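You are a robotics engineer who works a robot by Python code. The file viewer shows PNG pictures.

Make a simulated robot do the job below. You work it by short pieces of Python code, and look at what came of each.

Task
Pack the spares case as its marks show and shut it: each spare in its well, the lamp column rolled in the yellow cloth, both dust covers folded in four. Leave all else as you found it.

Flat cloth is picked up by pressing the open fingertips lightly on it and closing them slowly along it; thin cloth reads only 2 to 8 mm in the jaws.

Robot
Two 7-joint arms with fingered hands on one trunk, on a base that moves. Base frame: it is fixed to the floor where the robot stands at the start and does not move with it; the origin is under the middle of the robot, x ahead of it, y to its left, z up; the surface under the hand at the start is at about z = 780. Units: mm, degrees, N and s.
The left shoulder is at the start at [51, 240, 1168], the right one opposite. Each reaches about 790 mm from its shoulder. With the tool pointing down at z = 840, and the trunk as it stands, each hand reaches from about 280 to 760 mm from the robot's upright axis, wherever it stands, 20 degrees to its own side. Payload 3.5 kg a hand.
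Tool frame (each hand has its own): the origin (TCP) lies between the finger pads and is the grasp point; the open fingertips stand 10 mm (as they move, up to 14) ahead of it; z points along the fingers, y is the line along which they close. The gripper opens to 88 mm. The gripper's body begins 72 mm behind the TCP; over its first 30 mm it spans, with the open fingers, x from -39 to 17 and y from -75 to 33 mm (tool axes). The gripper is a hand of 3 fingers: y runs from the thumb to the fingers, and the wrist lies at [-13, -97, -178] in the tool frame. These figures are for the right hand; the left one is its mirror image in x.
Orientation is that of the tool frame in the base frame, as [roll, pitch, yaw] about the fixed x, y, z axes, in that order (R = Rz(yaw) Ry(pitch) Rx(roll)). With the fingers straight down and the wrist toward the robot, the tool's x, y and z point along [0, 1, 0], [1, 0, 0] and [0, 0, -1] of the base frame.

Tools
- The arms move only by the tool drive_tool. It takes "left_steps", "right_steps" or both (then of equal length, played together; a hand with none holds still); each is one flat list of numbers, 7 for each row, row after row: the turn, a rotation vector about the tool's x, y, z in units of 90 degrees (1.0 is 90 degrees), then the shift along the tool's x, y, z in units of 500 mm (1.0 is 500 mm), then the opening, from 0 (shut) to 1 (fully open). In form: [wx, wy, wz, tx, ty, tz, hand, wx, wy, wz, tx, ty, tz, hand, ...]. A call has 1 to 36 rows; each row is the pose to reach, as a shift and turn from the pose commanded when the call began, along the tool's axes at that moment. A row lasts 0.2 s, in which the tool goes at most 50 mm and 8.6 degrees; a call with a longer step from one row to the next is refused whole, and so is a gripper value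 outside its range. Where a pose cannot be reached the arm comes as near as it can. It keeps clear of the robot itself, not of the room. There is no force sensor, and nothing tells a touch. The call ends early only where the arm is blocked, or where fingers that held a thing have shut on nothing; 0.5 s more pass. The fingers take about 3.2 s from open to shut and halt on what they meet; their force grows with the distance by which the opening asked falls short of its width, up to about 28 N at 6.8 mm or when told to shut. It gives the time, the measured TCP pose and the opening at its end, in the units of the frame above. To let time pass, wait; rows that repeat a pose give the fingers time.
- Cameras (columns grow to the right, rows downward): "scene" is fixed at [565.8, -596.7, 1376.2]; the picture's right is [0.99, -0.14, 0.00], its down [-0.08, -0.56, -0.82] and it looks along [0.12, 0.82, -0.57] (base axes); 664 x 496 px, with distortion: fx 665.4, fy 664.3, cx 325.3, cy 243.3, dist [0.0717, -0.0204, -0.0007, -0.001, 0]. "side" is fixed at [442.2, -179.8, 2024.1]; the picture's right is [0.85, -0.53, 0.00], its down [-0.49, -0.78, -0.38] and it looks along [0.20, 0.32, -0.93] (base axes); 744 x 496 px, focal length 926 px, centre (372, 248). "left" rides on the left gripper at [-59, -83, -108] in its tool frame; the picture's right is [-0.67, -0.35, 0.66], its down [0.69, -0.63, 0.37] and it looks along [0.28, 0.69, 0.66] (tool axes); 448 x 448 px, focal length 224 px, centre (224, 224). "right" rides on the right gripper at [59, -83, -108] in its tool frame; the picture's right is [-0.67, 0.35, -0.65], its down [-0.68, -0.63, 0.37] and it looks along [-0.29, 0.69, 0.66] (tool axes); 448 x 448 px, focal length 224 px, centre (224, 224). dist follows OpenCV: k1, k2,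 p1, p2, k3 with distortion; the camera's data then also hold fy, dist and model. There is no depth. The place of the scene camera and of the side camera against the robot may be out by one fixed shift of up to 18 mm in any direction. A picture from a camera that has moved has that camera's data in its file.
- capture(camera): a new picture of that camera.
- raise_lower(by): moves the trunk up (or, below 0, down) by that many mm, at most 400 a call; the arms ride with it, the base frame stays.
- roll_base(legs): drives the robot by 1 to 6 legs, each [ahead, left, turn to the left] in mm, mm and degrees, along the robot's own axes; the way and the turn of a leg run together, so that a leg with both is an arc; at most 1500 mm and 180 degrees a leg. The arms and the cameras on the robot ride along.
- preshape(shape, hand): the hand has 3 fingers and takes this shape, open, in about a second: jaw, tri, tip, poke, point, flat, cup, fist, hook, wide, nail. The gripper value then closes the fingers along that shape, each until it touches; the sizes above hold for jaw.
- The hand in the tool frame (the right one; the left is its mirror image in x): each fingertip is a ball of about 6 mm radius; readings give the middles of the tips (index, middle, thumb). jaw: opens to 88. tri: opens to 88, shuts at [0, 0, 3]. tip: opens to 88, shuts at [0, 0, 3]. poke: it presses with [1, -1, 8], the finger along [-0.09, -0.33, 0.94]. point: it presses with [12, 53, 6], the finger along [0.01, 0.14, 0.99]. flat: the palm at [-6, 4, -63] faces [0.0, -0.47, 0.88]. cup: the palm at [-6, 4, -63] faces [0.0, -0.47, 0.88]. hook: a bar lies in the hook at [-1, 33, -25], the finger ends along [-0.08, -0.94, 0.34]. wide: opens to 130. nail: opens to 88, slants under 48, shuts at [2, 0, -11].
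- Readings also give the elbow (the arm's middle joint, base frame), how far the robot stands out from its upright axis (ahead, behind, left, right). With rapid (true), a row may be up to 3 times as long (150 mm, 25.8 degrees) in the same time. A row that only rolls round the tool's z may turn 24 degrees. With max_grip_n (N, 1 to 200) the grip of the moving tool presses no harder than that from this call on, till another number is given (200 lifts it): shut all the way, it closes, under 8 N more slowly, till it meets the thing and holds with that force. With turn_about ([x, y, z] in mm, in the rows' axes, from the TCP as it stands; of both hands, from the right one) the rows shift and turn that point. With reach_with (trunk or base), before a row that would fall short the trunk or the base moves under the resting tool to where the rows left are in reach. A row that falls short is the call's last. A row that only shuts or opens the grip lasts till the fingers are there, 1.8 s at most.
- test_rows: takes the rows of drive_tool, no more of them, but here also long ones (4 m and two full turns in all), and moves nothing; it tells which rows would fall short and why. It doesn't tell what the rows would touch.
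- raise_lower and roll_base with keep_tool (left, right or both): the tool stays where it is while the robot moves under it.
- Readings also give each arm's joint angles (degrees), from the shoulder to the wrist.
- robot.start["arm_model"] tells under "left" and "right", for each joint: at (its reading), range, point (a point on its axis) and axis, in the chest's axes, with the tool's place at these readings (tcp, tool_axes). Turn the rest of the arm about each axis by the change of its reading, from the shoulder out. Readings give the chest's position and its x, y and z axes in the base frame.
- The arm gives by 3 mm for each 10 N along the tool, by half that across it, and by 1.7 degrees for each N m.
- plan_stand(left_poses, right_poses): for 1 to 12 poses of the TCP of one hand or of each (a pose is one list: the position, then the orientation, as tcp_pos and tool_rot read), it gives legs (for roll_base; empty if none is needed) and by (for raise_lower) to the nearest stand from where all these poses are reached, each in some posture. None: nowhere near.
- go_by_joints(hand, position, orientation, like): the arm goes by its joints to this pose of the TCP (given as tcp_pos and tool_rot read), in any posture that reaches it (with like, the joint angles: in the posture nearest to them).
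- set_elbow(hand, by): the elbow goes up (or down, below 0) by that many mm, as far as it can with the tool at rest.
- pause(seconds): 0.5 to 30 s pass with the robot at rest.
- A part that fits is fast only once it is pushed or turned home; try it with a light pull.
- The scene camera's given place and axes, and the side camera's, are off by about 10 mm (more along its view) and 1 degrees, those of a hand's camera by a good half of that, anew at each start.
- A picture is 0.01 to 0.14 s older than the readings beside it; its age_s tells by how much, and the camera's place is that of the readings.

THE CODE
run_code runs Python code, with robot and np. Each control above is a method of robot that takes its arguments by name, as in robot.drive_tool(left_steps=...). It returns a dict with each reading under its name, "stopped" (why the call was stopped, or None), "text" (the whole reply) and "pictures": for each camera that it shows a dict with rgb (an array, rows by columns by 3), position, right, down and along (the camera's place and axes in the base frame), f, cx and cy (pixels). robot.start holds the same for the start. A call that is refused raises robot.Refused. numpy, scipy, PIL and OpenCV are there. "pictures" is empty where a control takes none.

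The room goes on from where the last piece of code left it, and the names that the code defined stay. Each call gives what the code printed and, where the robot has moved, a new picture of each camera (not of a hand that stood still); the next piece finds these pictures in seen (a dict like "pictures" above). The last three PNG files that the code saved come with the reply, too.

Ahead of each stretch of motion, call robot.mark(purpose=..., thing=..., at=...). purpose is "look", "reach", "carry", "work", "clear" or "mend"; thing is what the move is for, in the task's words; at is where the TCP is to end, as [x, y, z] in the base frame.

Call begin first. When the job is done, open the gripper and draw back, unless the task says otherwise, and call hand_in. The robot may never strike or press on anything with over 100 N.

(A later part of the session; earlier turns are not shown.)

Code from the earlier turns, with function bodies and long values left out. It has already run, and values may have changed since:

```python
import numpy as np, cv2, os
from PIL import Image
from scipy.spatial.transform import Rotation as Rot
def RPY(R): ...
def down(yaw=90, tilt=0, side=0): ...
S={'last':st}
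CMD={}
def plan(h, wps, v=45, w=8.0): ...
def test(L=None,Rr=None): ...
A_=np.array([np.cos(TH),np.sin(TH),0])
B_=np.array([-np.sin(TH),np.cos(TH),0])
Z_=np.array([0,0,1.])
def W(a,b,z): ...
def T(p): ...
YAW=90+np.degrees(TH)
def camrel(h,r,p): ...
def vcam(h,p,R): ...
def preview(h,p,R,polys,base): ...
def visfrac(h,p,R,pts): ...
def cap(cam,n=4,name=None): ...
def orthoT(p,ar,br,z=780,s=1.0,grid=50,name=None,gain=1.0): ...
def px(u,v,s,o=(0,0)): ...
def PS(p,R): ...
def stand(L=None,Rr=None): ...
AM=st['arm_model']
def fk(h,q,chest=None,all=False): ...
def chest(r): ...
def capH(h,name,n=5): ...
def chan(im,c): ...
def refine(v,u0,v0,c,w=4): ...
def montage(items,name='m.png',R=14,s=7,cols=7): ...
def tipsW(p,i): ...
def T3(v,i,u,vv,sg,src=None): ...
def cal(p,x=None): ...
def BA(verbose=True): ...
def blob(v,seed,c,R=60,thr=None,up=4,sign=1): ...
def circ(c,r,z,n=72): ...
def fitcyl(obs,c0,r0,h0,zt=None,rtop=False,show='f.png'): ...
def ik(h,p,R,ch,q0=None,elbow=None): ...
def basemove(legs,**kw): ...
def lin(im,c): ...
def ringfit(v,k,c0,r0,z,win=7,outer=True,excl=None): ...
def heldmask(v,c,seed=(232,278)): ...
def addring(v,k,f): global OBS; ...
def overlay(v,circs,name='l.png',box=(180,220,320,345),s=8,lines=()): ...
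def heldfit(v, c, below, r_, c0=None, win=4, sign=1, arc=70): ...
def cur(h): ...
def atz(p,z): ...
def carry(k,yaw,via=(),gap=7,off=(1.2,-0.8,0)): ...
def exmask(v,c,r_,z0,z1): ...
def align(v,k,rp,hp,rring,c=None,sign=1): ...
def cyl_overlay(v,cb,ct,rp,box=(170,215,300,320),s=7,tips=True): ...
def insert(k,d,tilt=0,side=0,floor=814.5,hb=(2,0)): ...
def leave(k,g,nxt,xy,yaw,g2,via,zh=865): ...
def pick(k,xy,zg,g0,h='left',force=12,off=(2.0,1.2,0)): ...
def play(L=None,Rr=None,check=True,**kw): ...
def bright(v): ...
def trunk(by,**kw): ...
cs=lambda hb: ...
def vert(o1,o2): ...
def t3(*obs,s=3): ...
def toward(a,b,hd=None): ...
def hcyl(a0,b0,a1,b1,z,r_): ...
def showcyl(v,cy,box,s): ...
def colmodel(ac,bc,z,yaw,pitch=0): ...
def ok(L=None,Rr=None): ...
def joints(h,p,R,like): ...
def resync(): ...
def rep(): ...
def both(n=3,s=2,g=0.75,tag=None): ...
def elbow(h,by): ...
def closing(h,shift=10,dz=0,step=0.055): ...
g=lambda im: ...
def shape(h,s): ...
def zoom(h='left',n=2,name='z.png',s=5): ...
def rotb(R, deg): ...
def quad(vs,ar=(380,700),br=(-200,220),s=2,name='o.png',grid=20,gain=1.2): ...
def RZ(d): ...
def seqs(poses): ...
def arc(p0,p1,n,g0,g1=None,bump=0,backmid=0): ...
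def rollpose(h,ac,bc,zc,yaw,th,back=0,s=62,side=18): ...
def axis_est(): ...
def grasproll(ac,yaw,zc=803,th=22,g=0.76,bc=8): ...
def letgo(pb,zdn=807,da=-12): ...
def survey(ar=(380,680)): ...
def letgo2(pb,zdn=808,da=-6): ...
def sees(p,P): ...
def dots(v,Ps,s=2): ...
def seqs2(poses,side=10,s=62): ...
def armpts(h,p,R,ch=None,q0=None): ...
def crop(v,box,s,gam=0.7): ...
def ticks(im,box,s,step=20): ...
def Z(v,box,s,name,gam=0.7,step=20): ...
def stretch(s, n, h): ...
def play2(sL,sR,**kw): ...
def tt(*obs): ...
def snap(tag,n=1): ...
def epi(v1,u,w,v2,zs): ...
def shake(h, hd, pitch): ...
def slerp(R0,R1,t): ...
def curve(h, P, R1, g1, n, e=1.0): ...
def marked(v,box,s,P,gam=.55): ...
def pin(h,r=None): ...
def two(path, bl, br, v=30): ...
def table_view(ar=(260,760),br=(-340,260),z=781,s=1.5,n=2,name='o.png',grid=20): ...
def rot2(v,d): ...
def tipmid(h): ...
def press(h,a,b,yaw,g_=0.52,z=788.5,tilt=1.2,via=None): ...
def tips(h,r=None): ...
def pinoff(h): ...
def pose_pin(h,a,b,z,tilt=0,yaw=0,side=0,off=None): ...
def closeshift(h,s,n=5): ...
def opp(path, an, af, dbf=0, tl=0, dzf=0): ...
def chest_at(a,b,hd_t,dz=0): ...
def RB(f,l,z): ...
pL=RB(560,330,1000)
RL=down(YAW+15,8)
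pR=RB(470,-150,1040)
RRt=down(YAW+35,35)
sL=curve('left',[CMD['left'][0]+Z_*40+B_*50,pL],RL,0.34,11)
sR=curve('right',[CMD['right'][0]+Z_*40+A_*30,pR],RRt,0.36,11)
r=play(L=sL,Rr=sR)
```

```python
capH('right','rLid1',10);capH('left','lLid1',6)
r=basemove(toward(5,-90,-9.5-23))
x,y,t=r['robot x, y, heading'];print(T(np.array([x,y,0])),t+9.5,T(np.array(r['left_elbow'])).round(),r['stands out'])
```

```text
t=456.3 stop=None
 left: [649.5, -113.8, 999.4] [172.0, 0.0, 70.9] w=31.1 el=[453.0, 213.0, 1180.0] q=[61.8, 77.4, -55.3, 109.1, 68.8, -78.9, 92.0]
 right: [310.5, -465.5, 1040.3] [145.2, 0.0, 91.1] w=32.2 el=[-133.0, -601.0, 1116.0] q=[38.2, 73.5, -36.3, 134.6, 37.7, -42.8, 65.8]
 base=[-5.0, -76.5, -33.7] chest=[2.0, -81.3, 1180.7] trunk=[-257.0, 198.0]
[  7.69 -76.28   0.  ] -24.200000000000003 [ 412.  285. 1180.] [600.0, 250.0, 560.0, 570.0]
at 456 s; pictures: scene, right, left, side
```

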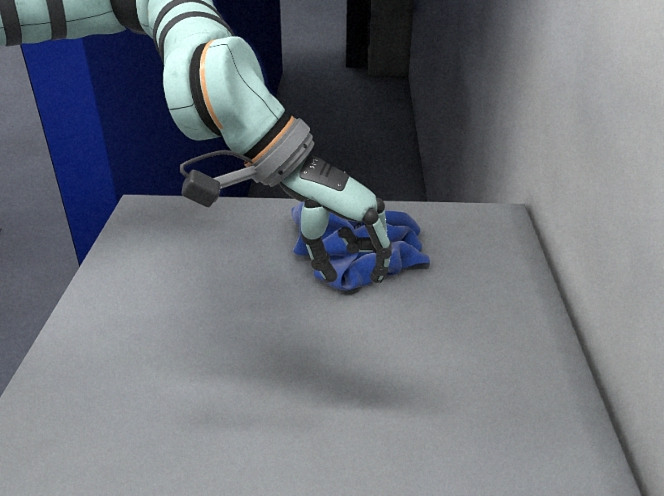

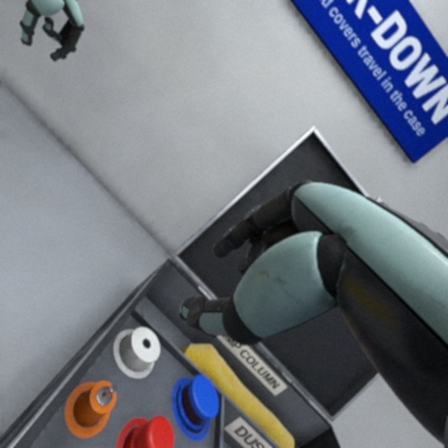

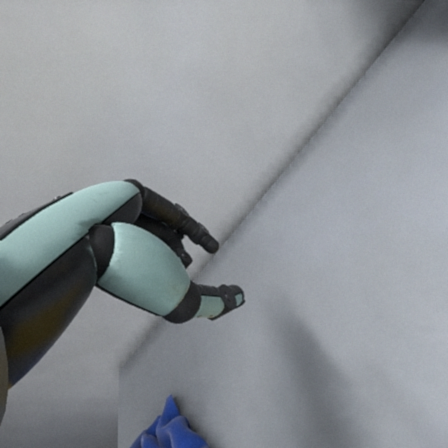

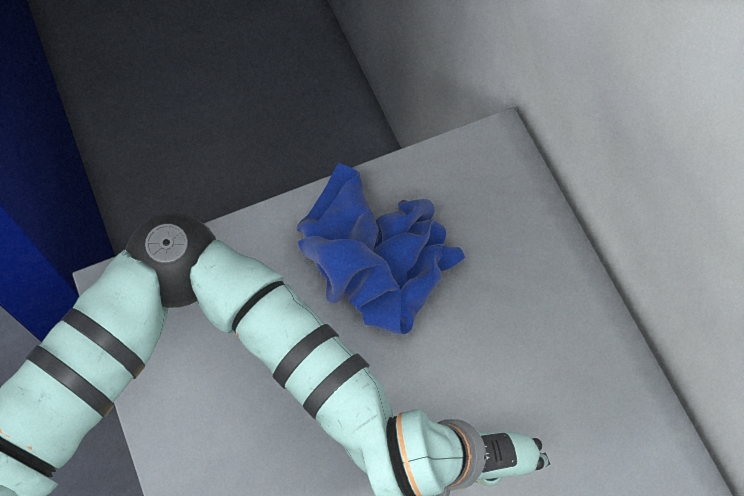

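```python
capH('right','rLid2',6)
Rb=down(YAW-10,3);pb=W(768,309,789)-Rb@tipmid('left')
robot.mark(purpose='reach',thing='blue dust cover',at=pb.tolist())
sL=curve('left',[W(765,290,960),pb+Z_*42],Rb,0.34,11)
print(ok(L=sL+[(pb,Rb,0.34)]))
r=play(L=sL)
snap('b1',4)
print(tips('left'))
quad((('lb1',791),('sib1',791),('scb1',791)),ar=(700,830),br=(250,370),s=4,grid=10,gain=1.2)
Z('lb1',(130,200,370,448),4,'a.png',0.6)
```

```text
left hand would fall short: row 12 (row 12: the arm is stretched; short by 9.0 mm and 0.0 degrees; the last pose is in reach with the trunk moved by -100.0 mm; with reach_with the robot looks for a place from which the rows are in
Traceback (most recent call last):
  File "code173", line 7, in <module>
    r=play(L=sL)
  File "code37", line 12, in play
    r=_play(L=L,Rr=Rr,**kw)
  File "code3", line 43, in play
    r=robot.drive_tool(**a,**kw); S['last']=r
Refused: row 1 steps farther than a row can; nothing moved
at 456 s; pictures: scene, side
```

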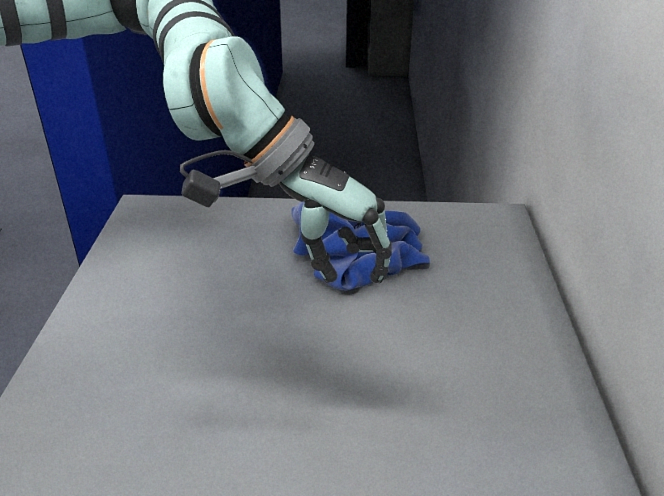

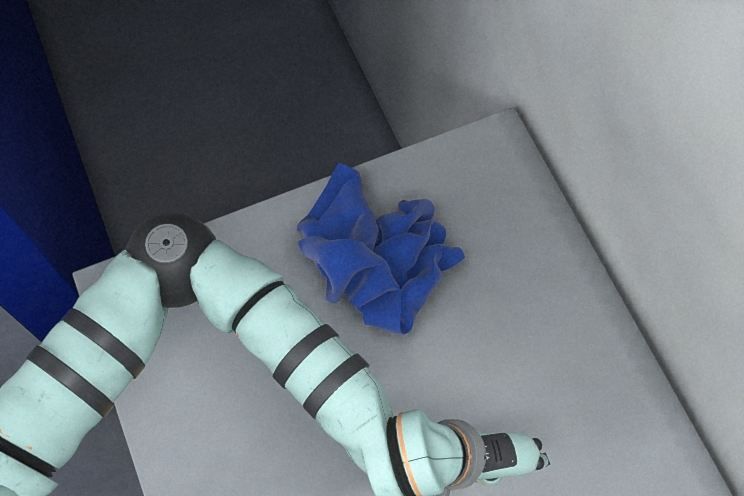

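```python
for yw,tl in[(0,3),(0,6),(0,9),(10,3),(10,6),(-10,9),(5,12)]:
    Rb=down(YAW+yw,tl);pb=W(768,309,789)-Rb@tipmid('left')
    sL=curve('left',[W(745,230,965),pb+Z_*42],Rb,0.34,12)
    print(yw,tl,str(ok(L=sL+[(pb-Z_*3,Rb,0.34)]))[:120],armpts('left',pb,Rb)[0])
```

```text
0 3 True [ 42.  57. -30.  25.  93. -37.  -6.]
0 6 True [ 38.  59. -32.  32.  92. -32.  -2.]
0 9 True [ 35.  61. -34.  36.  90. -27.   0.]
10 3 True [ 42.  61. -46.  33.  83. -33.  24.]
10 6 True [ 41.  64. -52.  39.  79. -27.  33.]
-10 9 True [ 38.  55. -13.  23. 101. -38. -34.]
5 12 True [ 41.  68. -65.  43.  75. -13.  37.]
at 456 s; pictures: scene, side
```

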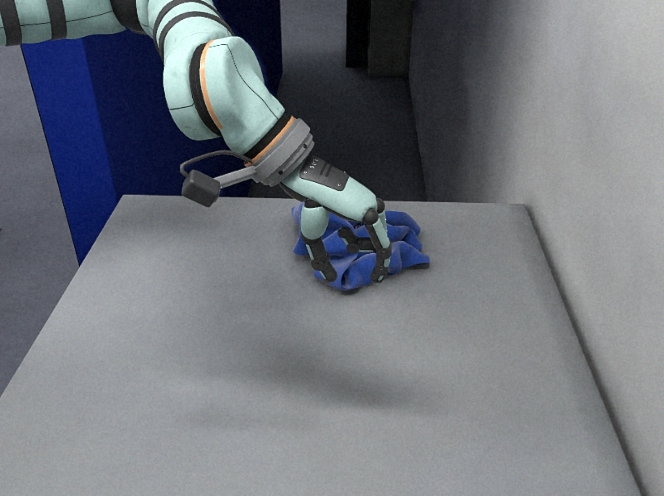

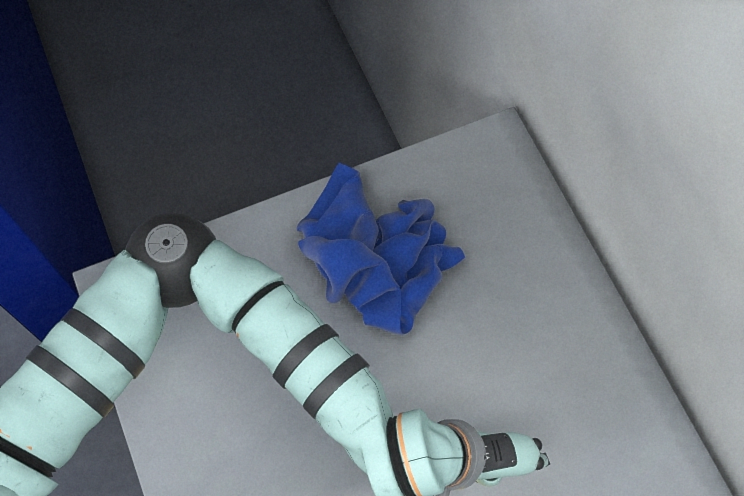

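```python
Rb=down(YAW,3);pb=W(767,310,789)-Rb@tipmid('left')
robot.mark(purpose='reach',thing='blue dust cover',at=pb.tolist())
sL=curve('left',[W(745,230,965),pb+Z_*42],Rb,0.34,12)
r=play(L=sL)
snap('b1',4)
print(tips('left'))
quad((('lb1',791),('sib1',791),('scb1',791)),ar=(700,830),br=(250,370),s=4,grid=10,gain=1.2)
Z('lb1',(130,200,370,448),4,'a.png',0.6)
```

```text
t=459.8 stop=None
 left: [808.8, 178.0, 831.1] [177.0, 0.2, 80.6] w=31.1 el=[434.0, 226.0, 1103.0] q=[42.1, 70.0, -50.0, 41.6, 100.7, -34.7, 9.3]
 right: [311.0, -465.0, 1040.4] [145.2, 0.1, 91.1] w=32.2 el=[-133.0, -601.0, 1116.0] q=[38.2, 73.5, -36.4, 134.6, 37.7, -42.8, 65.8]
 base=[-5.0, -76.5, -33.7] chest=[2.1, -81.0, 1180.7] trunk=[-257.0, 198.0]
[[789.0, 310.0, 829.8], [746.8, 309.1, 827.1]]
at 460 s; pictures: scene, left, side, o.png, a.png
```

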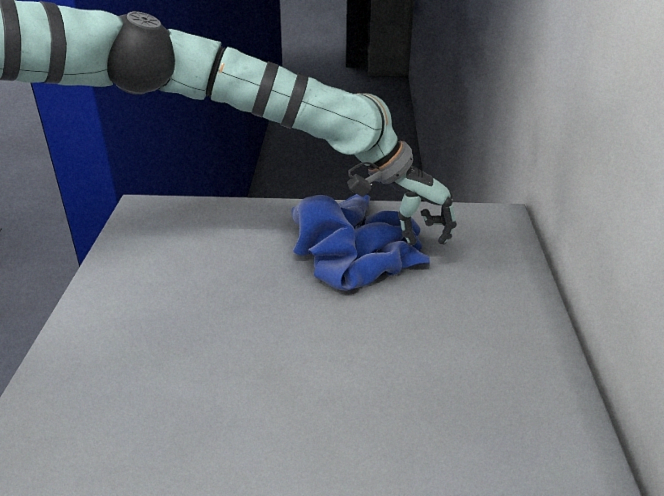

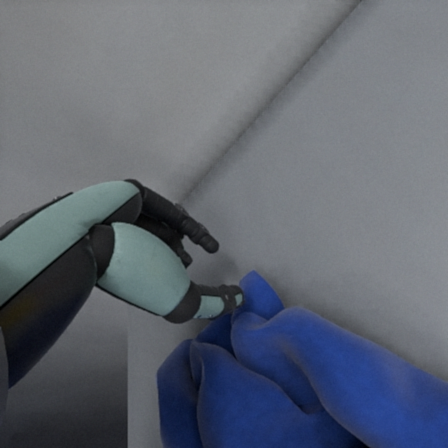

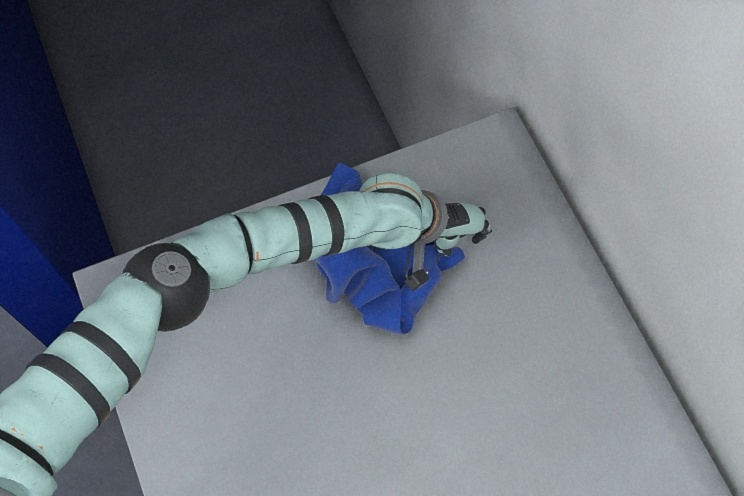

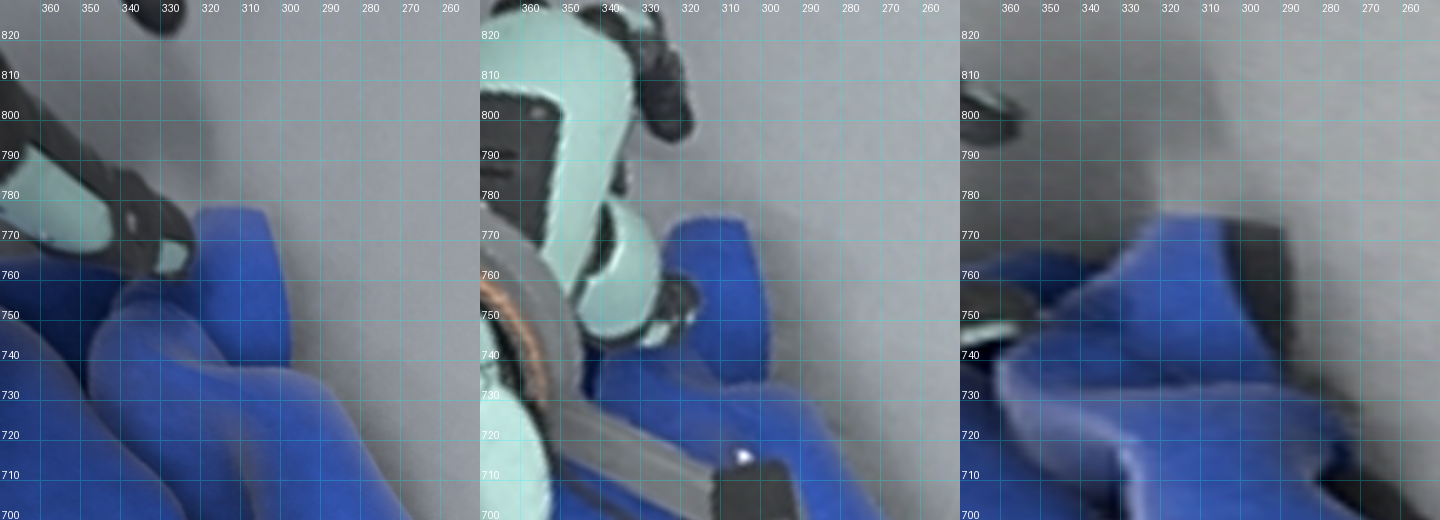

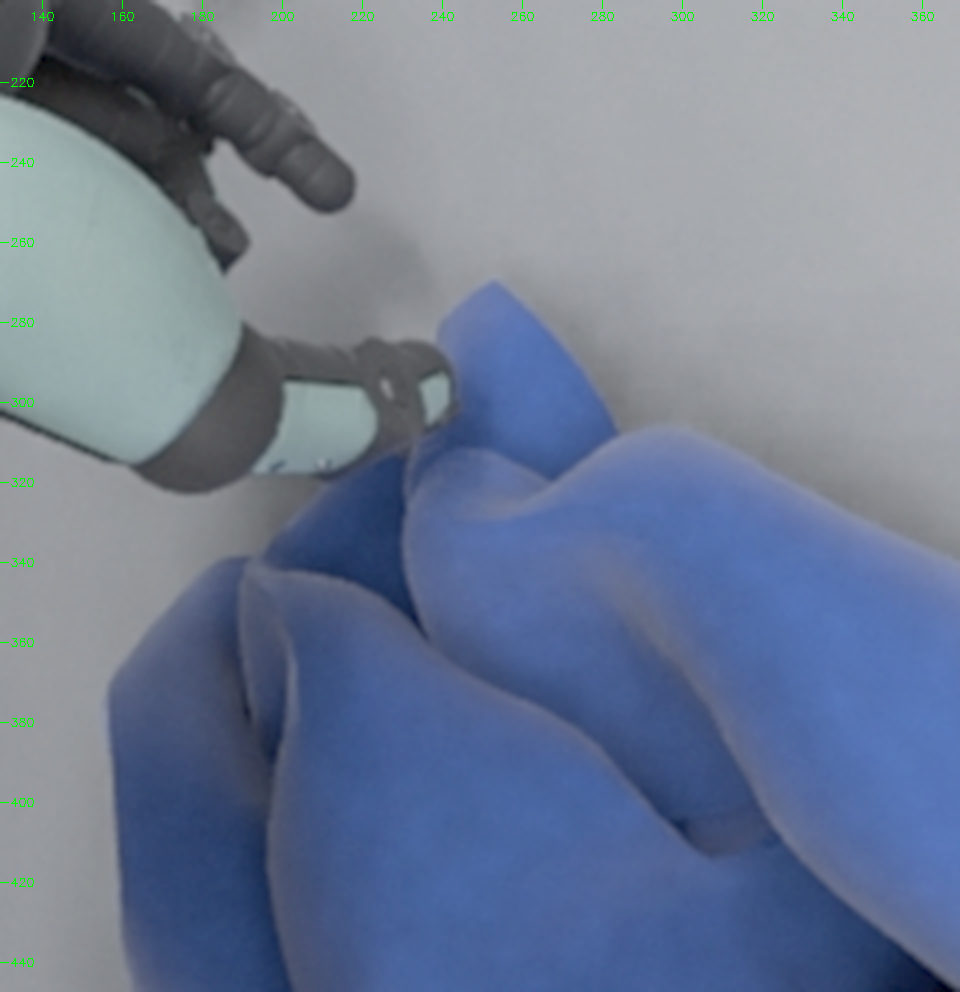

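```python
Rb=down(YAW+3,2);pb=W(768.5,312,788.6)-Rb@tipmid('left')
sL=plan('left',[(pb+Z_*20,Rb,None,25),(pb+Z_*7,Rb,None,13),(pb,Rb,None,4)])
print(ok(L=sL))
r=play(L=sL);print(tips('left'))
snap('b2',3)
r=play(L=plan('left',[(None,None,0)]),max_grip_n=15);print(tips('left'))
snap('b3',3)
Image.fromarray(np.hstack([crop('lb2',(170,200,330,360),5,.55),crop('lb3',(170,200,330,360),5,.55)])).save('a.png')
Image.fromarray(np.hstack([crop('scb2',(380,210,470,300),9,.55),crop('scb3',(380,210,470,300),9,.55)])).save('b.png')
```

```text
True
OFF left [-0.1 -1.   3.1] 0.2
t=461.0 stop=None
 left: [809.8, 179.3, 791.7] [178.1, -0.1, 83.6] w=31.1 el=[442.0, 186.0, 1074.0] q=[44.8, 60.4, -47.8, 26.2, 102.2, -34.2, 1.0]
 right: [309.6, -465.7, 1040.4] [145.1, 0.0, 91.1] w=32.2 el=[-133.0, -601.0, 1116.0] q=[38.2, 73.4, -36.4, 134.5, 37.7, -42.7, 65.7]
 base=[-5.0, -76.5, -33.7] chest=[0.4, -81.6, 1180.8] trunk=[-257.0, 198.0]
[[789.7, 312.5, 790.0], [748.9, 309.5, 788.7]]
t=464.1 stop=None
 left: [810.3, 179.4, 790.6] [178.0, -0.2, 83.6] w=0.0 el=[442.0, 186.0, 1074.0] q=[44.7, 60.4, -47.8, 26.3, 102.1, -33.9, 1.1]
 right: [310.2, -465.4, 1040.5] [145.1, 0.0, 91.1] w=32.2 el=[-133.0, -601.0, 1116.0] q=[38.2, 73.4, -36.4, 134.5, 37.8, -42.8, 65.7]
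 base=[-5.0, -76.5, -33.7] chest=[1.1, -81.4, 1180.7] trunk=[-257.0, 198.0]
[[769.2, 307.7, 788.4], [763.6, 313.2, 788.4]]
at 464 s; pictures: scene, left, side, a.png, b.png
```

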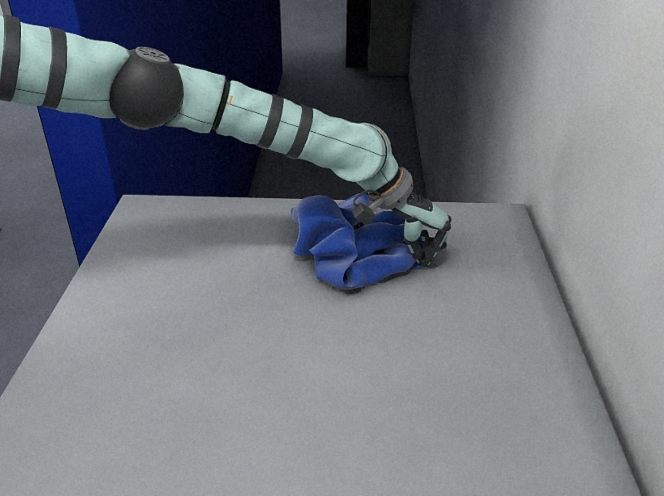

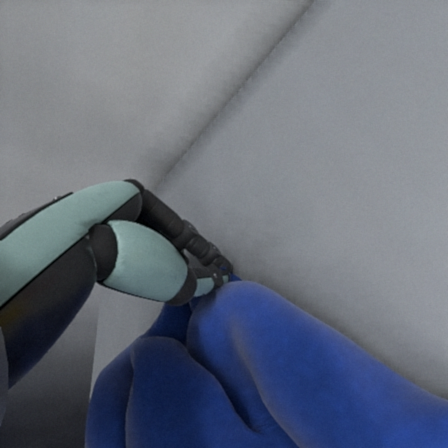

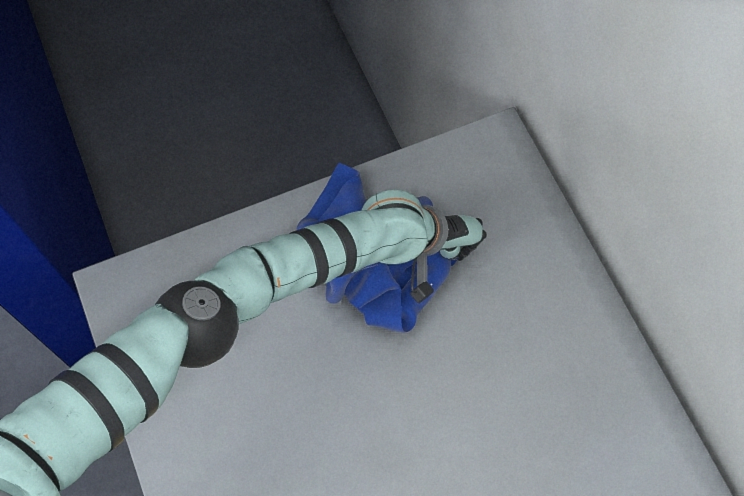

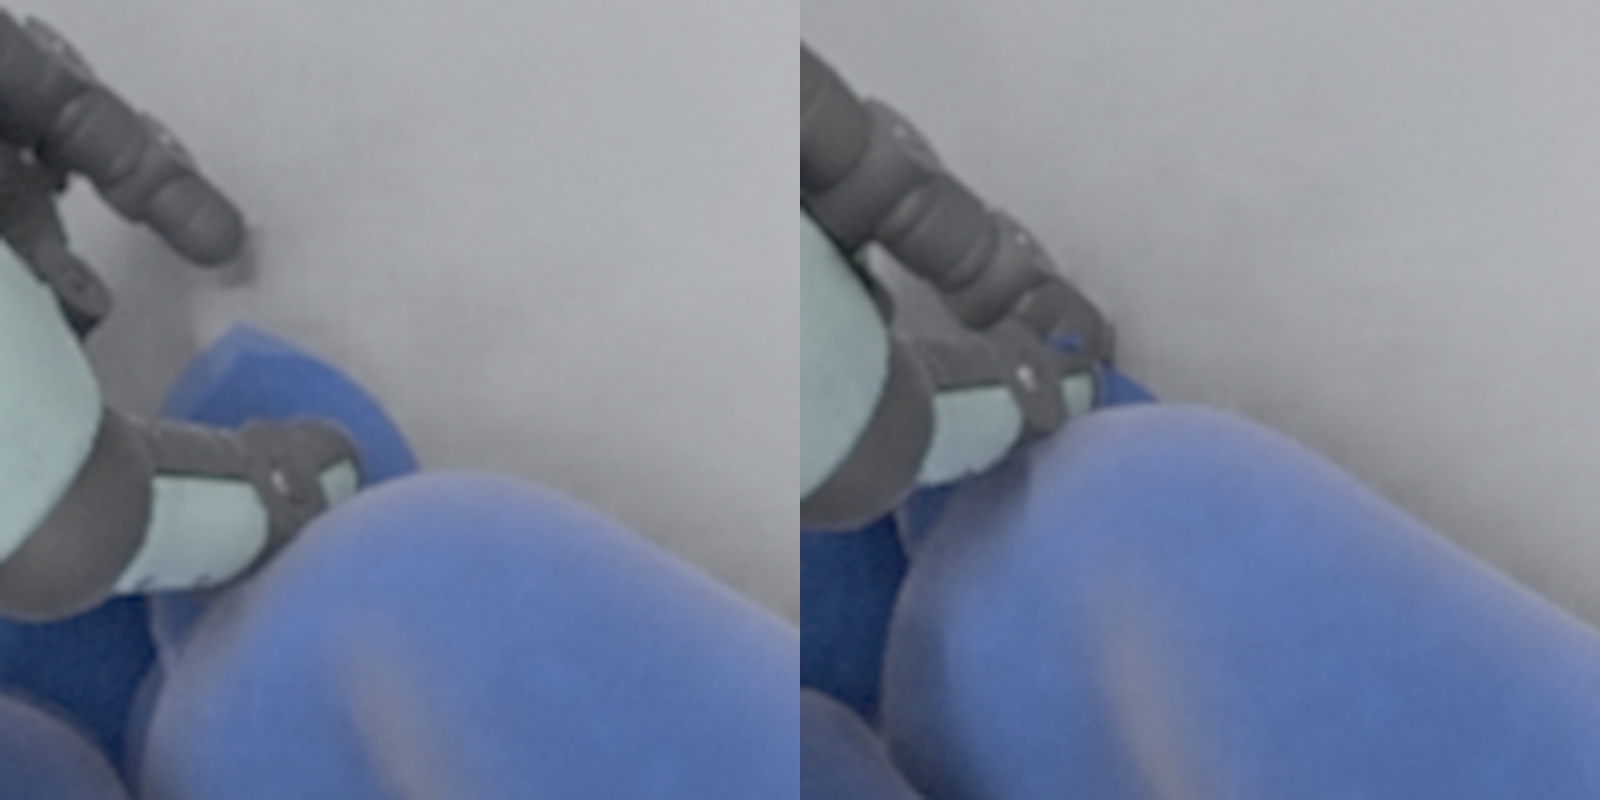

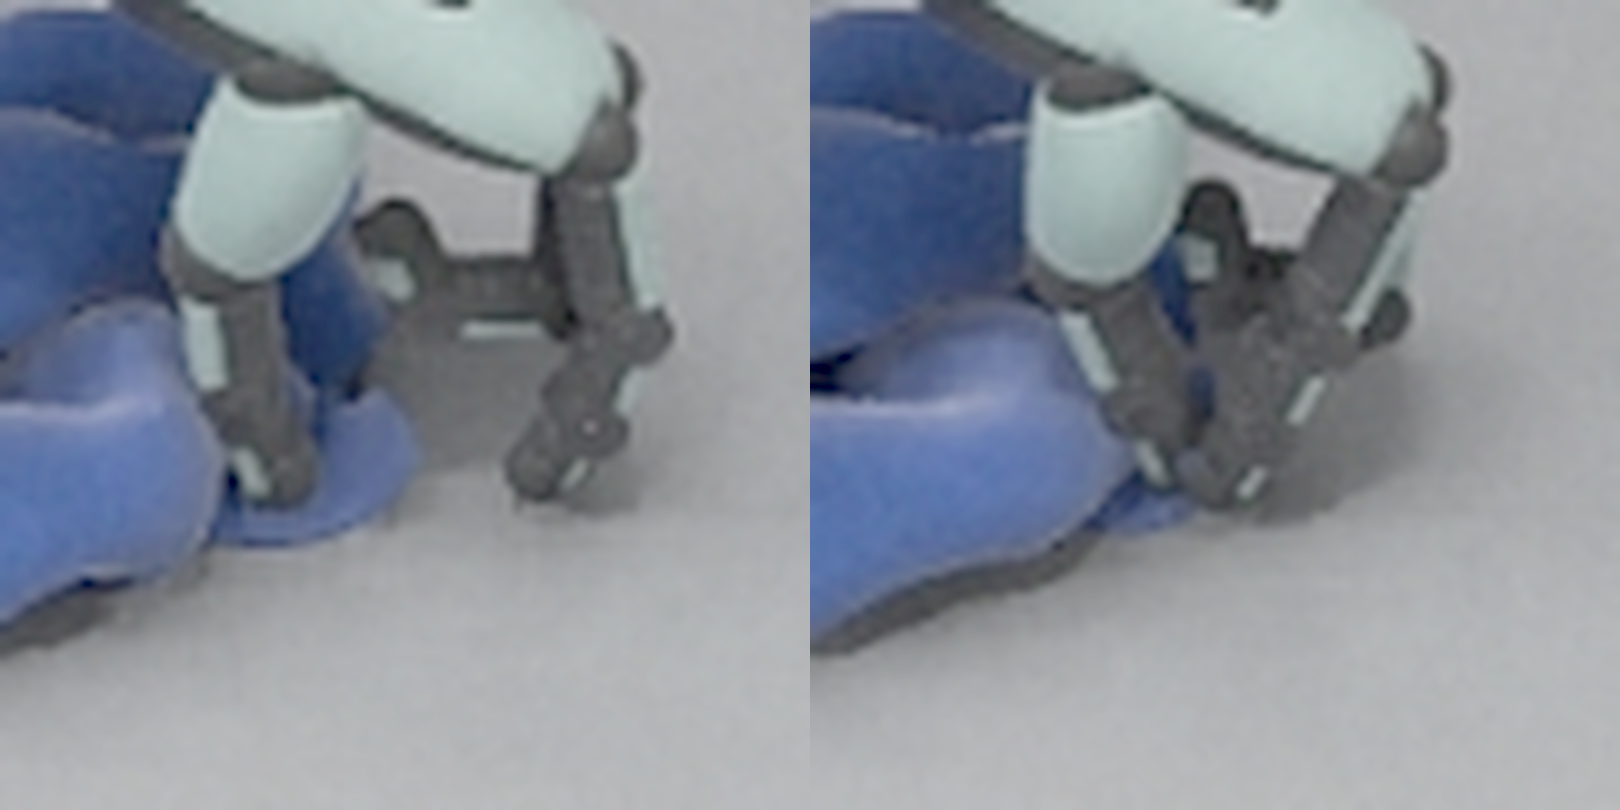

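```python
robot.mark(purpose='work',thing='blue dust cover',at=W(600,150,1430).tolist())
sL=plan('left',[(pb+Z_*25,None,0,10),(pb+Z_*100-A_*15-B_*10,down(YAW+3,14),0,22)])
r=play(L=sL);print(tips('left'))
snap('b4',3)
Z('lb4',(130,190,370,430),4,'a.png',0.55)
Z('scb4',(360,140,500,290),6,'b.png',0.55)
```

```text
t=466.0 stop=None
 left: [793.0, 171.8, 889.4] [165.9, 0.3, 83.5] w=0.0 el=[408.0, 282.0, 1160.0] q=[36.2, 85.9, -55.0, 70.1, 60.2, -23.3, 59.5]
 right: [310.5, -464.8, 1040.5] [145.2, 0.1, 91.1] w=32.2 el=[-133.0, -601.0, 1116.0] q=[38.2, 73.4, -36.4, 134.5, 37.7, -42.7, 65.7]
 base=[-5.0, -76.5, -33.7] chest=[1.3, -80.6, 1180.9] trunk=[-257.0, 198.0]
[[753.9, 297.3, 887.1], [748.4, 302.8, 886.0]]
at 466 s; pictures: scene, left, side, a.png, b.png
```

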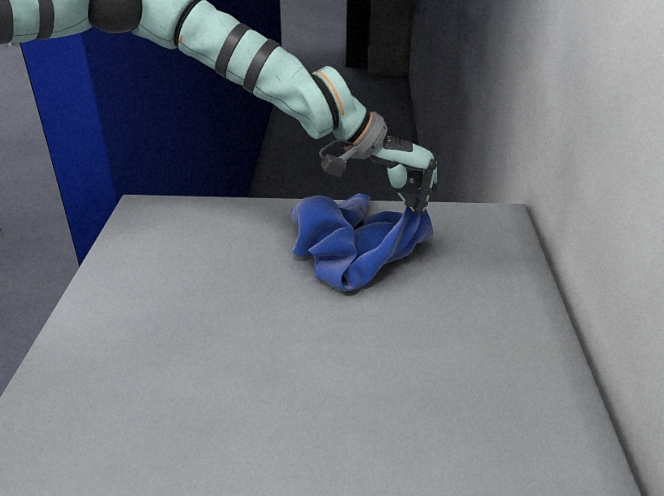

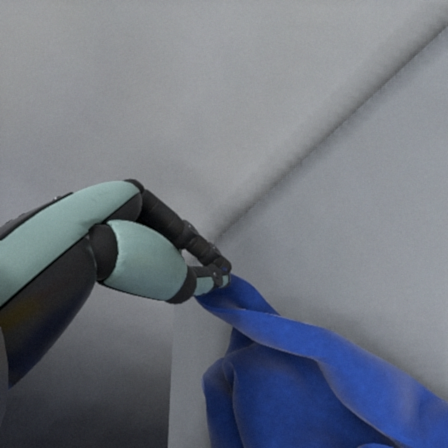

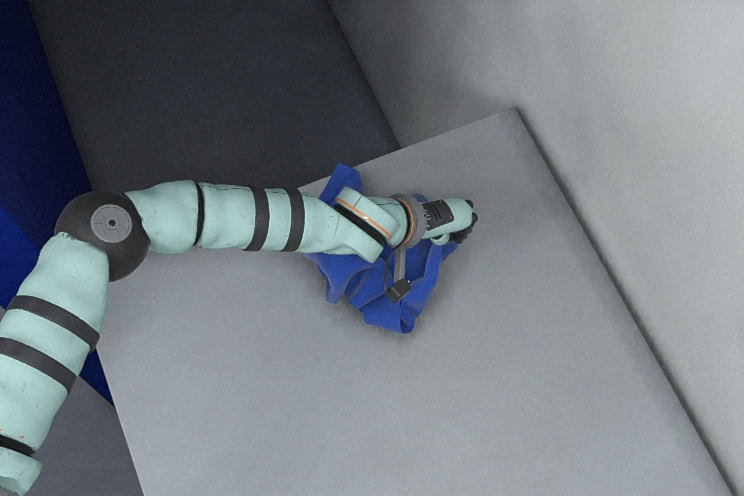

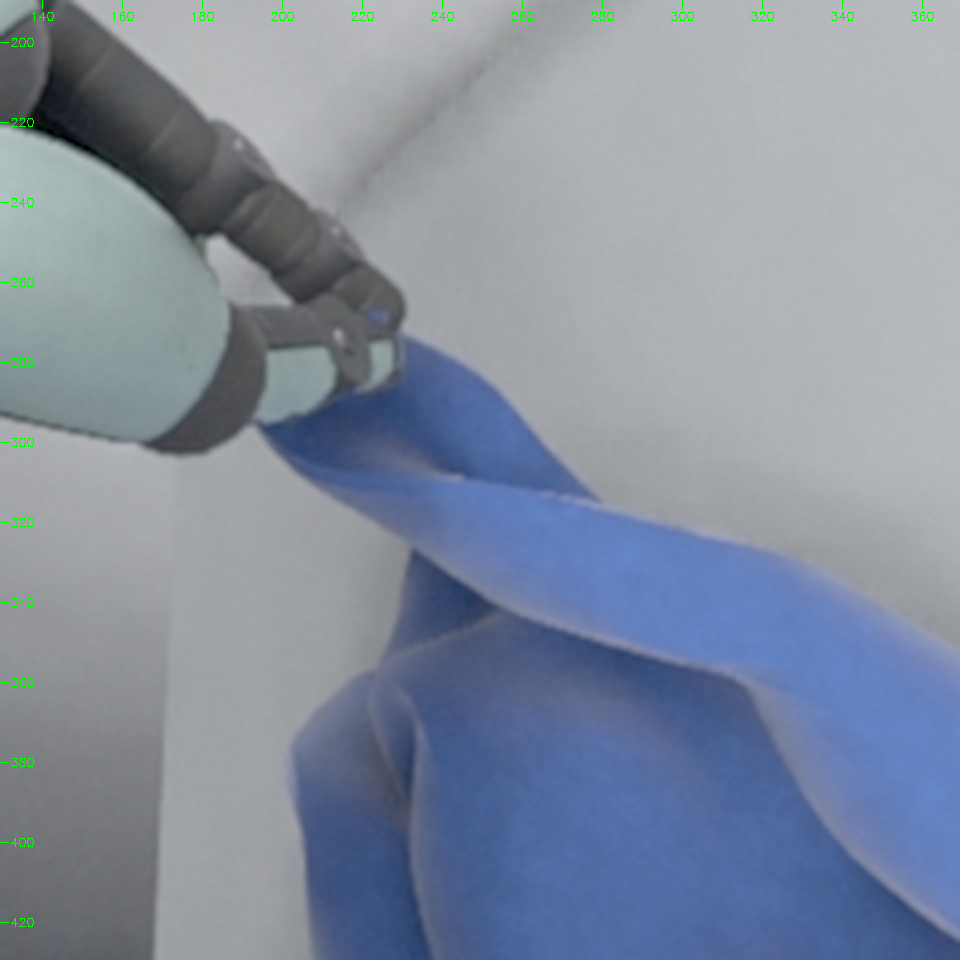

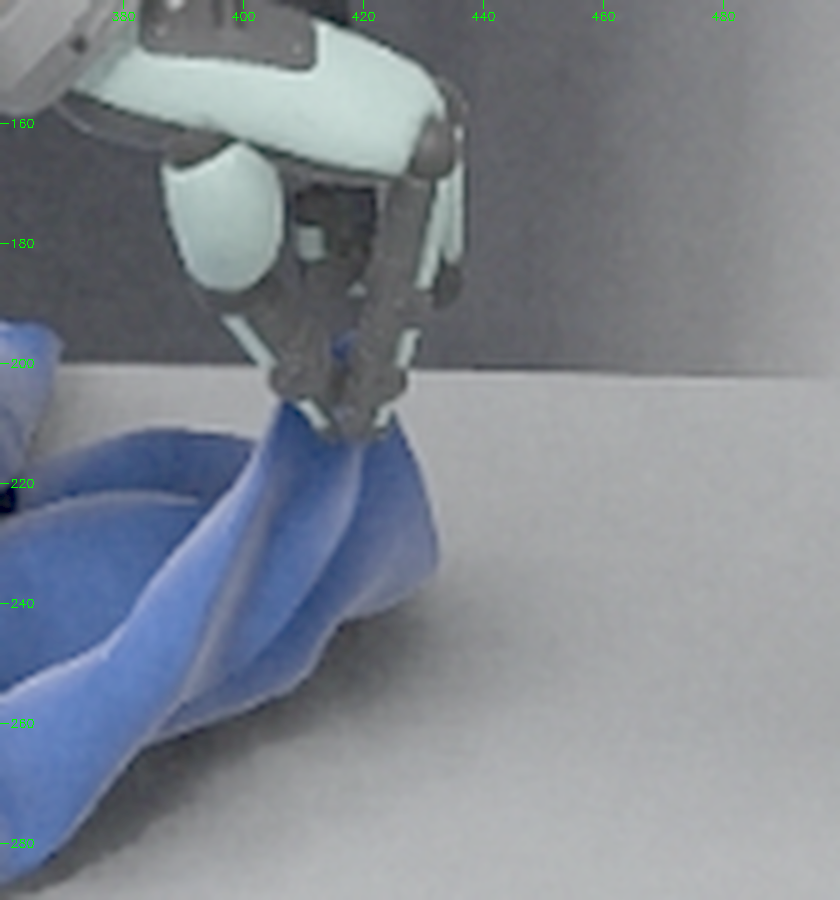

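```python
p1,R1=pose_pin('left',600,130,1425,78,-5)
sL=curve('left',[W(720,300,1050),W(650,260,1330),p1],R1,0,20)
print(ok(L=sL),max(np.linalg.norm(a[0]-b[0]) for a,b in zip(sL,sL[1:])))
r=play(L=sL);print(tips('left'),T(np.array(r['left_elbow'])))
print(armpts('left',p1,R1,chest_at(8,-89,0)))
snap('b5',2)
```

```text
True 32.916895208933575
t=470.6 stop=None
 left: [611.5, 29.4, 1429.9] [102.2, 0.1, 75.7] w=0.0 el=[263.0, 327.0, 1348.0] q=[59.1, 130.6, -32.5, 127.8, 24.6, -58.6, 126.4]
 right: [310.5, -465.1, 1040.5] [145.1, 0.1, 91.1] w=32.2 el=[-133.0, -601.0, 1116.0] q=[38.2, 73.3, -36.5, 134.4, 37.7, -42.7, 65.6]
 base=[-5.0, -76.5, -33.7] chest=[0.8, -80.6, 1181.2] trunk=[-257.0, 198.0]
[[598.6, 127.5, 1426.9], [599.8, 135.7, 1424.5]] [ 205.42  365.92 1348.  ]
(array([ 89.,  77., -49., 112.,  21., -60., 100.]), np.float64(0.0), 'sh', [73.0, 145.0, 1195.0], 'el', [253.0, 379.0, 1265.0], 'wr', [406.0, 160.0, 1371.0])
at 472 s; pictures: scene, left, side
```

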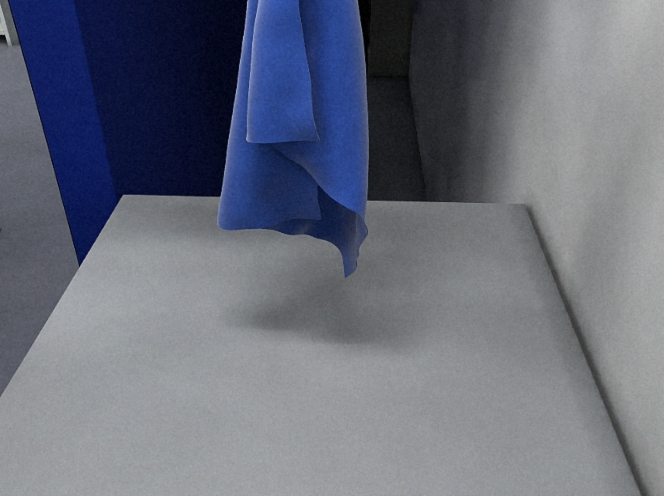

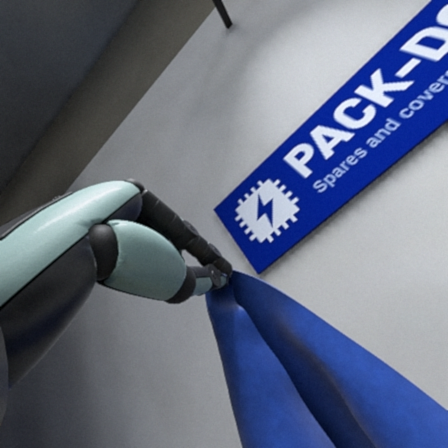

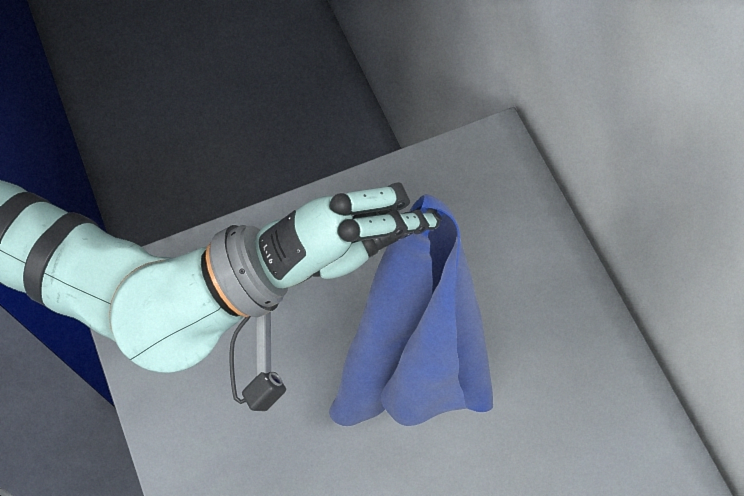

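```python
r=basemove([[0,0,24.2]],keep_tool='left')
x,y,t=r['robot x, y, heading'];print(T(np.array([x,y,0])),t+9.5,T(np.array(r['left_elbow'])).round(),r['stands out'],tips('left'),tips('right'))
snap('b6',4)
Z('scb6',(190,0,410,300),4,'a.png',0.55)
Z('sib6',(310,170,520,440),4,'b.png',0.55)
```

```text
t=479.6 stop=None
 left: [611.1, 32.4, 1429.6] [102.0, 0.0, 75.8] w=0.0 el=[339.0, 322.0, 1221.0] q=[79.8, 66.8, -32.1, 111.7, 23.6, -64.0, 86.6]
 right: [442.7, -300.9, 1040.3] [145.1, 0.0, 115.7] w=32.2 el=[96.0, -608.0, 1116.0] q=[38.2, 73.5, -36.3, 134.7, 37.8, -42.8, 65.8]
 base=[0.1, -79.4, -8.8] chest=[2.6, -80.1, 1180.4] trunk=[-256.0, 198.0]
[ 13.2  -78.29   0.  ] 0.6999999999999993 [ 281.  374. 1221.] [600.0, 250.0, 520.0, 580.0] [[596.8, 130.0, 1426.3], [599.0, 138.6, 1424.3]] [[502.0, -212.4, 1050.4], [472.9, -233.6, 1024.9]]
at 480 s; pictures: scene, right, left, side, a.png, b.png
```

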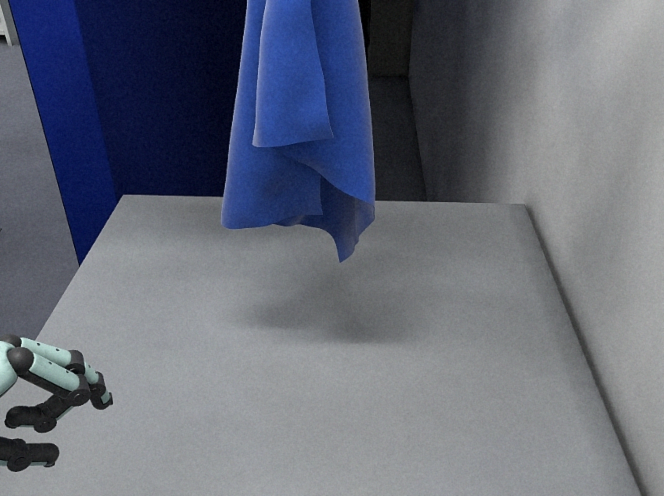

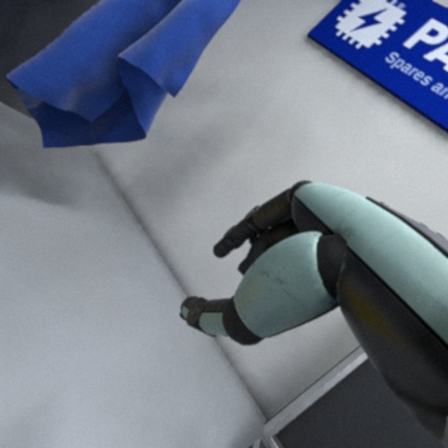

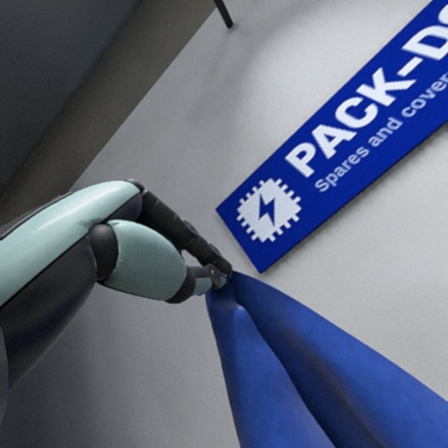

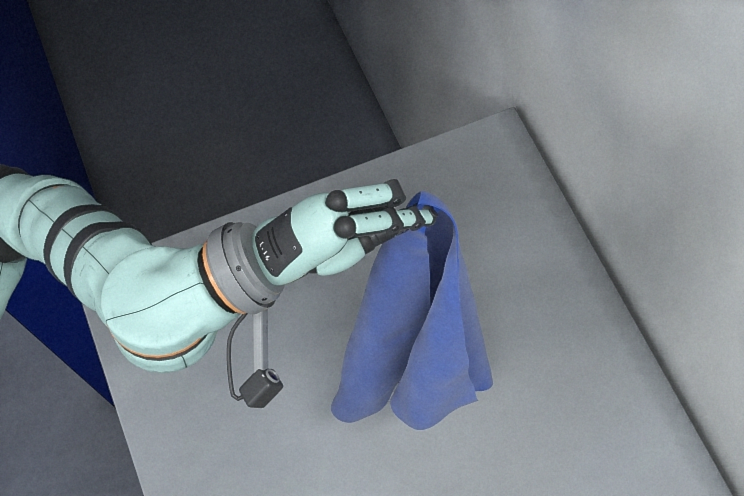

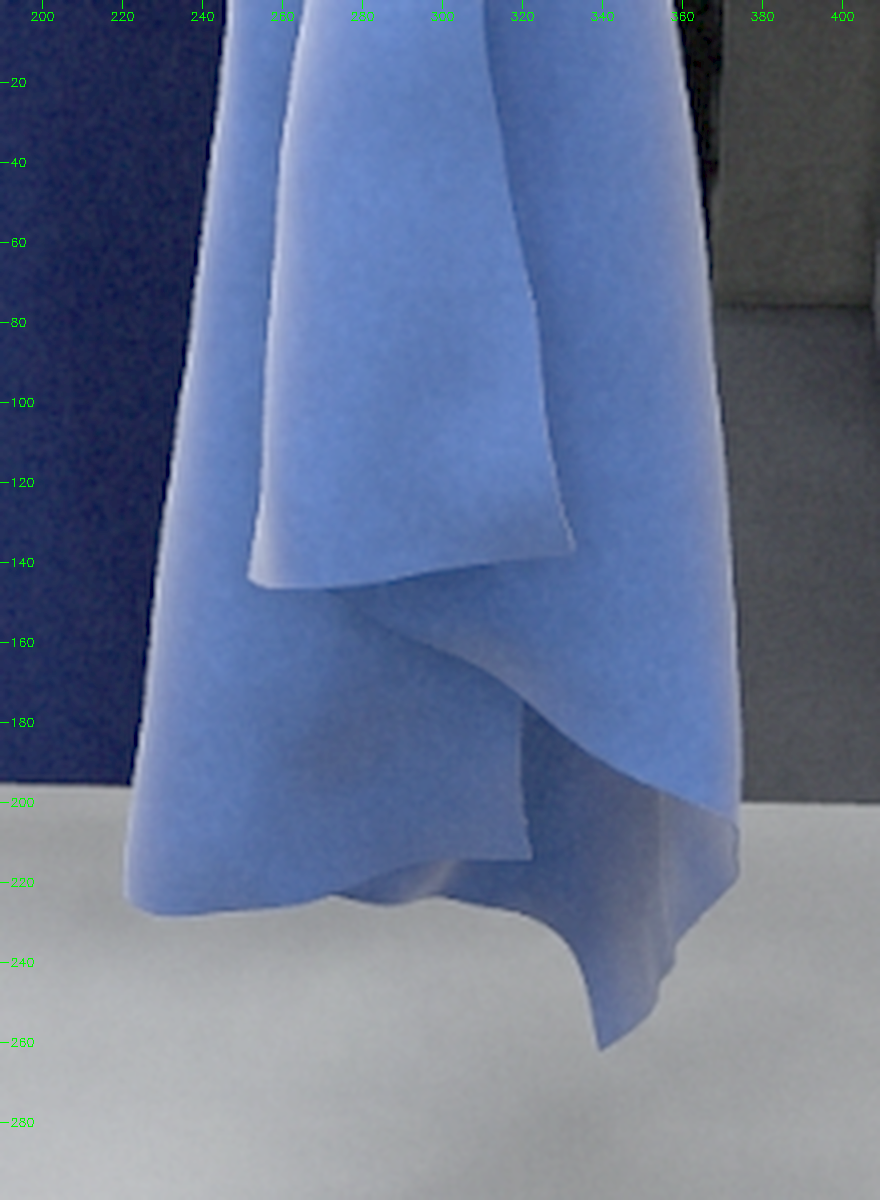

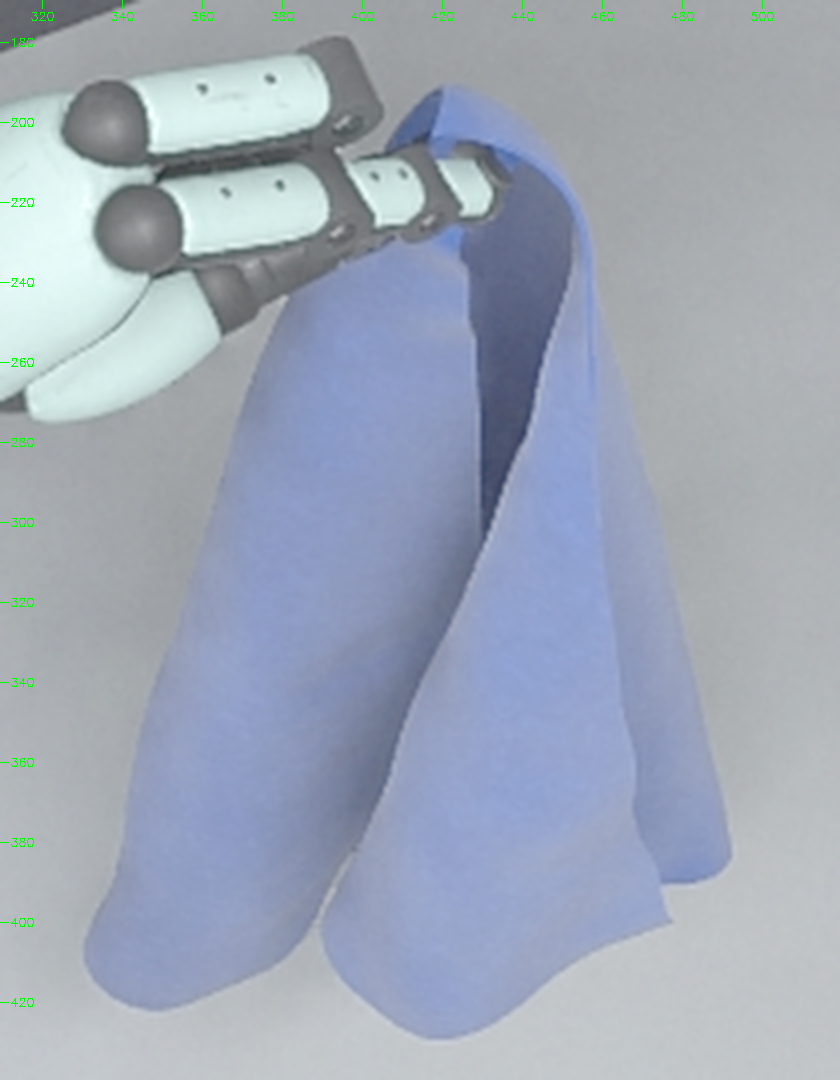

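```python
Z('rb6',(0,0,250,170),5,'a.png',0.55,10)
P=np.array(tips('left')).mean(0)
for o in[(('scb6',333,137),('sib6',477,400)),(('scb6',333,137),('rb6',174,96)),(('scb6',322,214),('rb6',90,122)),(('scb6',339.5,262),('rb6',44,147))]:
    X=tt(*o);print(np.linalg.norm(X-P))
print(epi('scb6',322,214,'rb6',range(900,1000,15)))
Z('lb6',(170,230,448,448),4,'b.png',0.5,20)
```

```text
[ 640.3   59.8 1106. ] [[0.3, -0.1], [-0.3, 0.2]]
330.6307646737197
[ 639.4   58.7 1107.7] [[-0.6, -1.3], [-0.1, 0.9]]
329.13144215310336
[625.6 138.1 973.2] [[0.2, 0.6], [0.0, -0.4]]
452.92478553643565
[644.4 209.3 856.5] [[-0.0, -0.2], [-0.0, 0.1]]
575.6521304297393
[(900, [619.0, 258.0, 900.0], [35.5, 108.7]), (915, [620.0, 233.0, 915.0], [45.7, 111.0]), (930, [622.0, 209.0, 930.0], [56.4, 113.5]), (945, [623.0, 185.0, 945.0], [67.5, 116.0]), (960, [624.0, 161.0, 960.0], [79.0, 118.6]), (975, [625.0, 136.0, 975.0], [91.0, 121.4]), (990, [627.0, 112.0, 990.0], [103.6, 124.3])]
at 480 s; pictures: a.png, b.png
```

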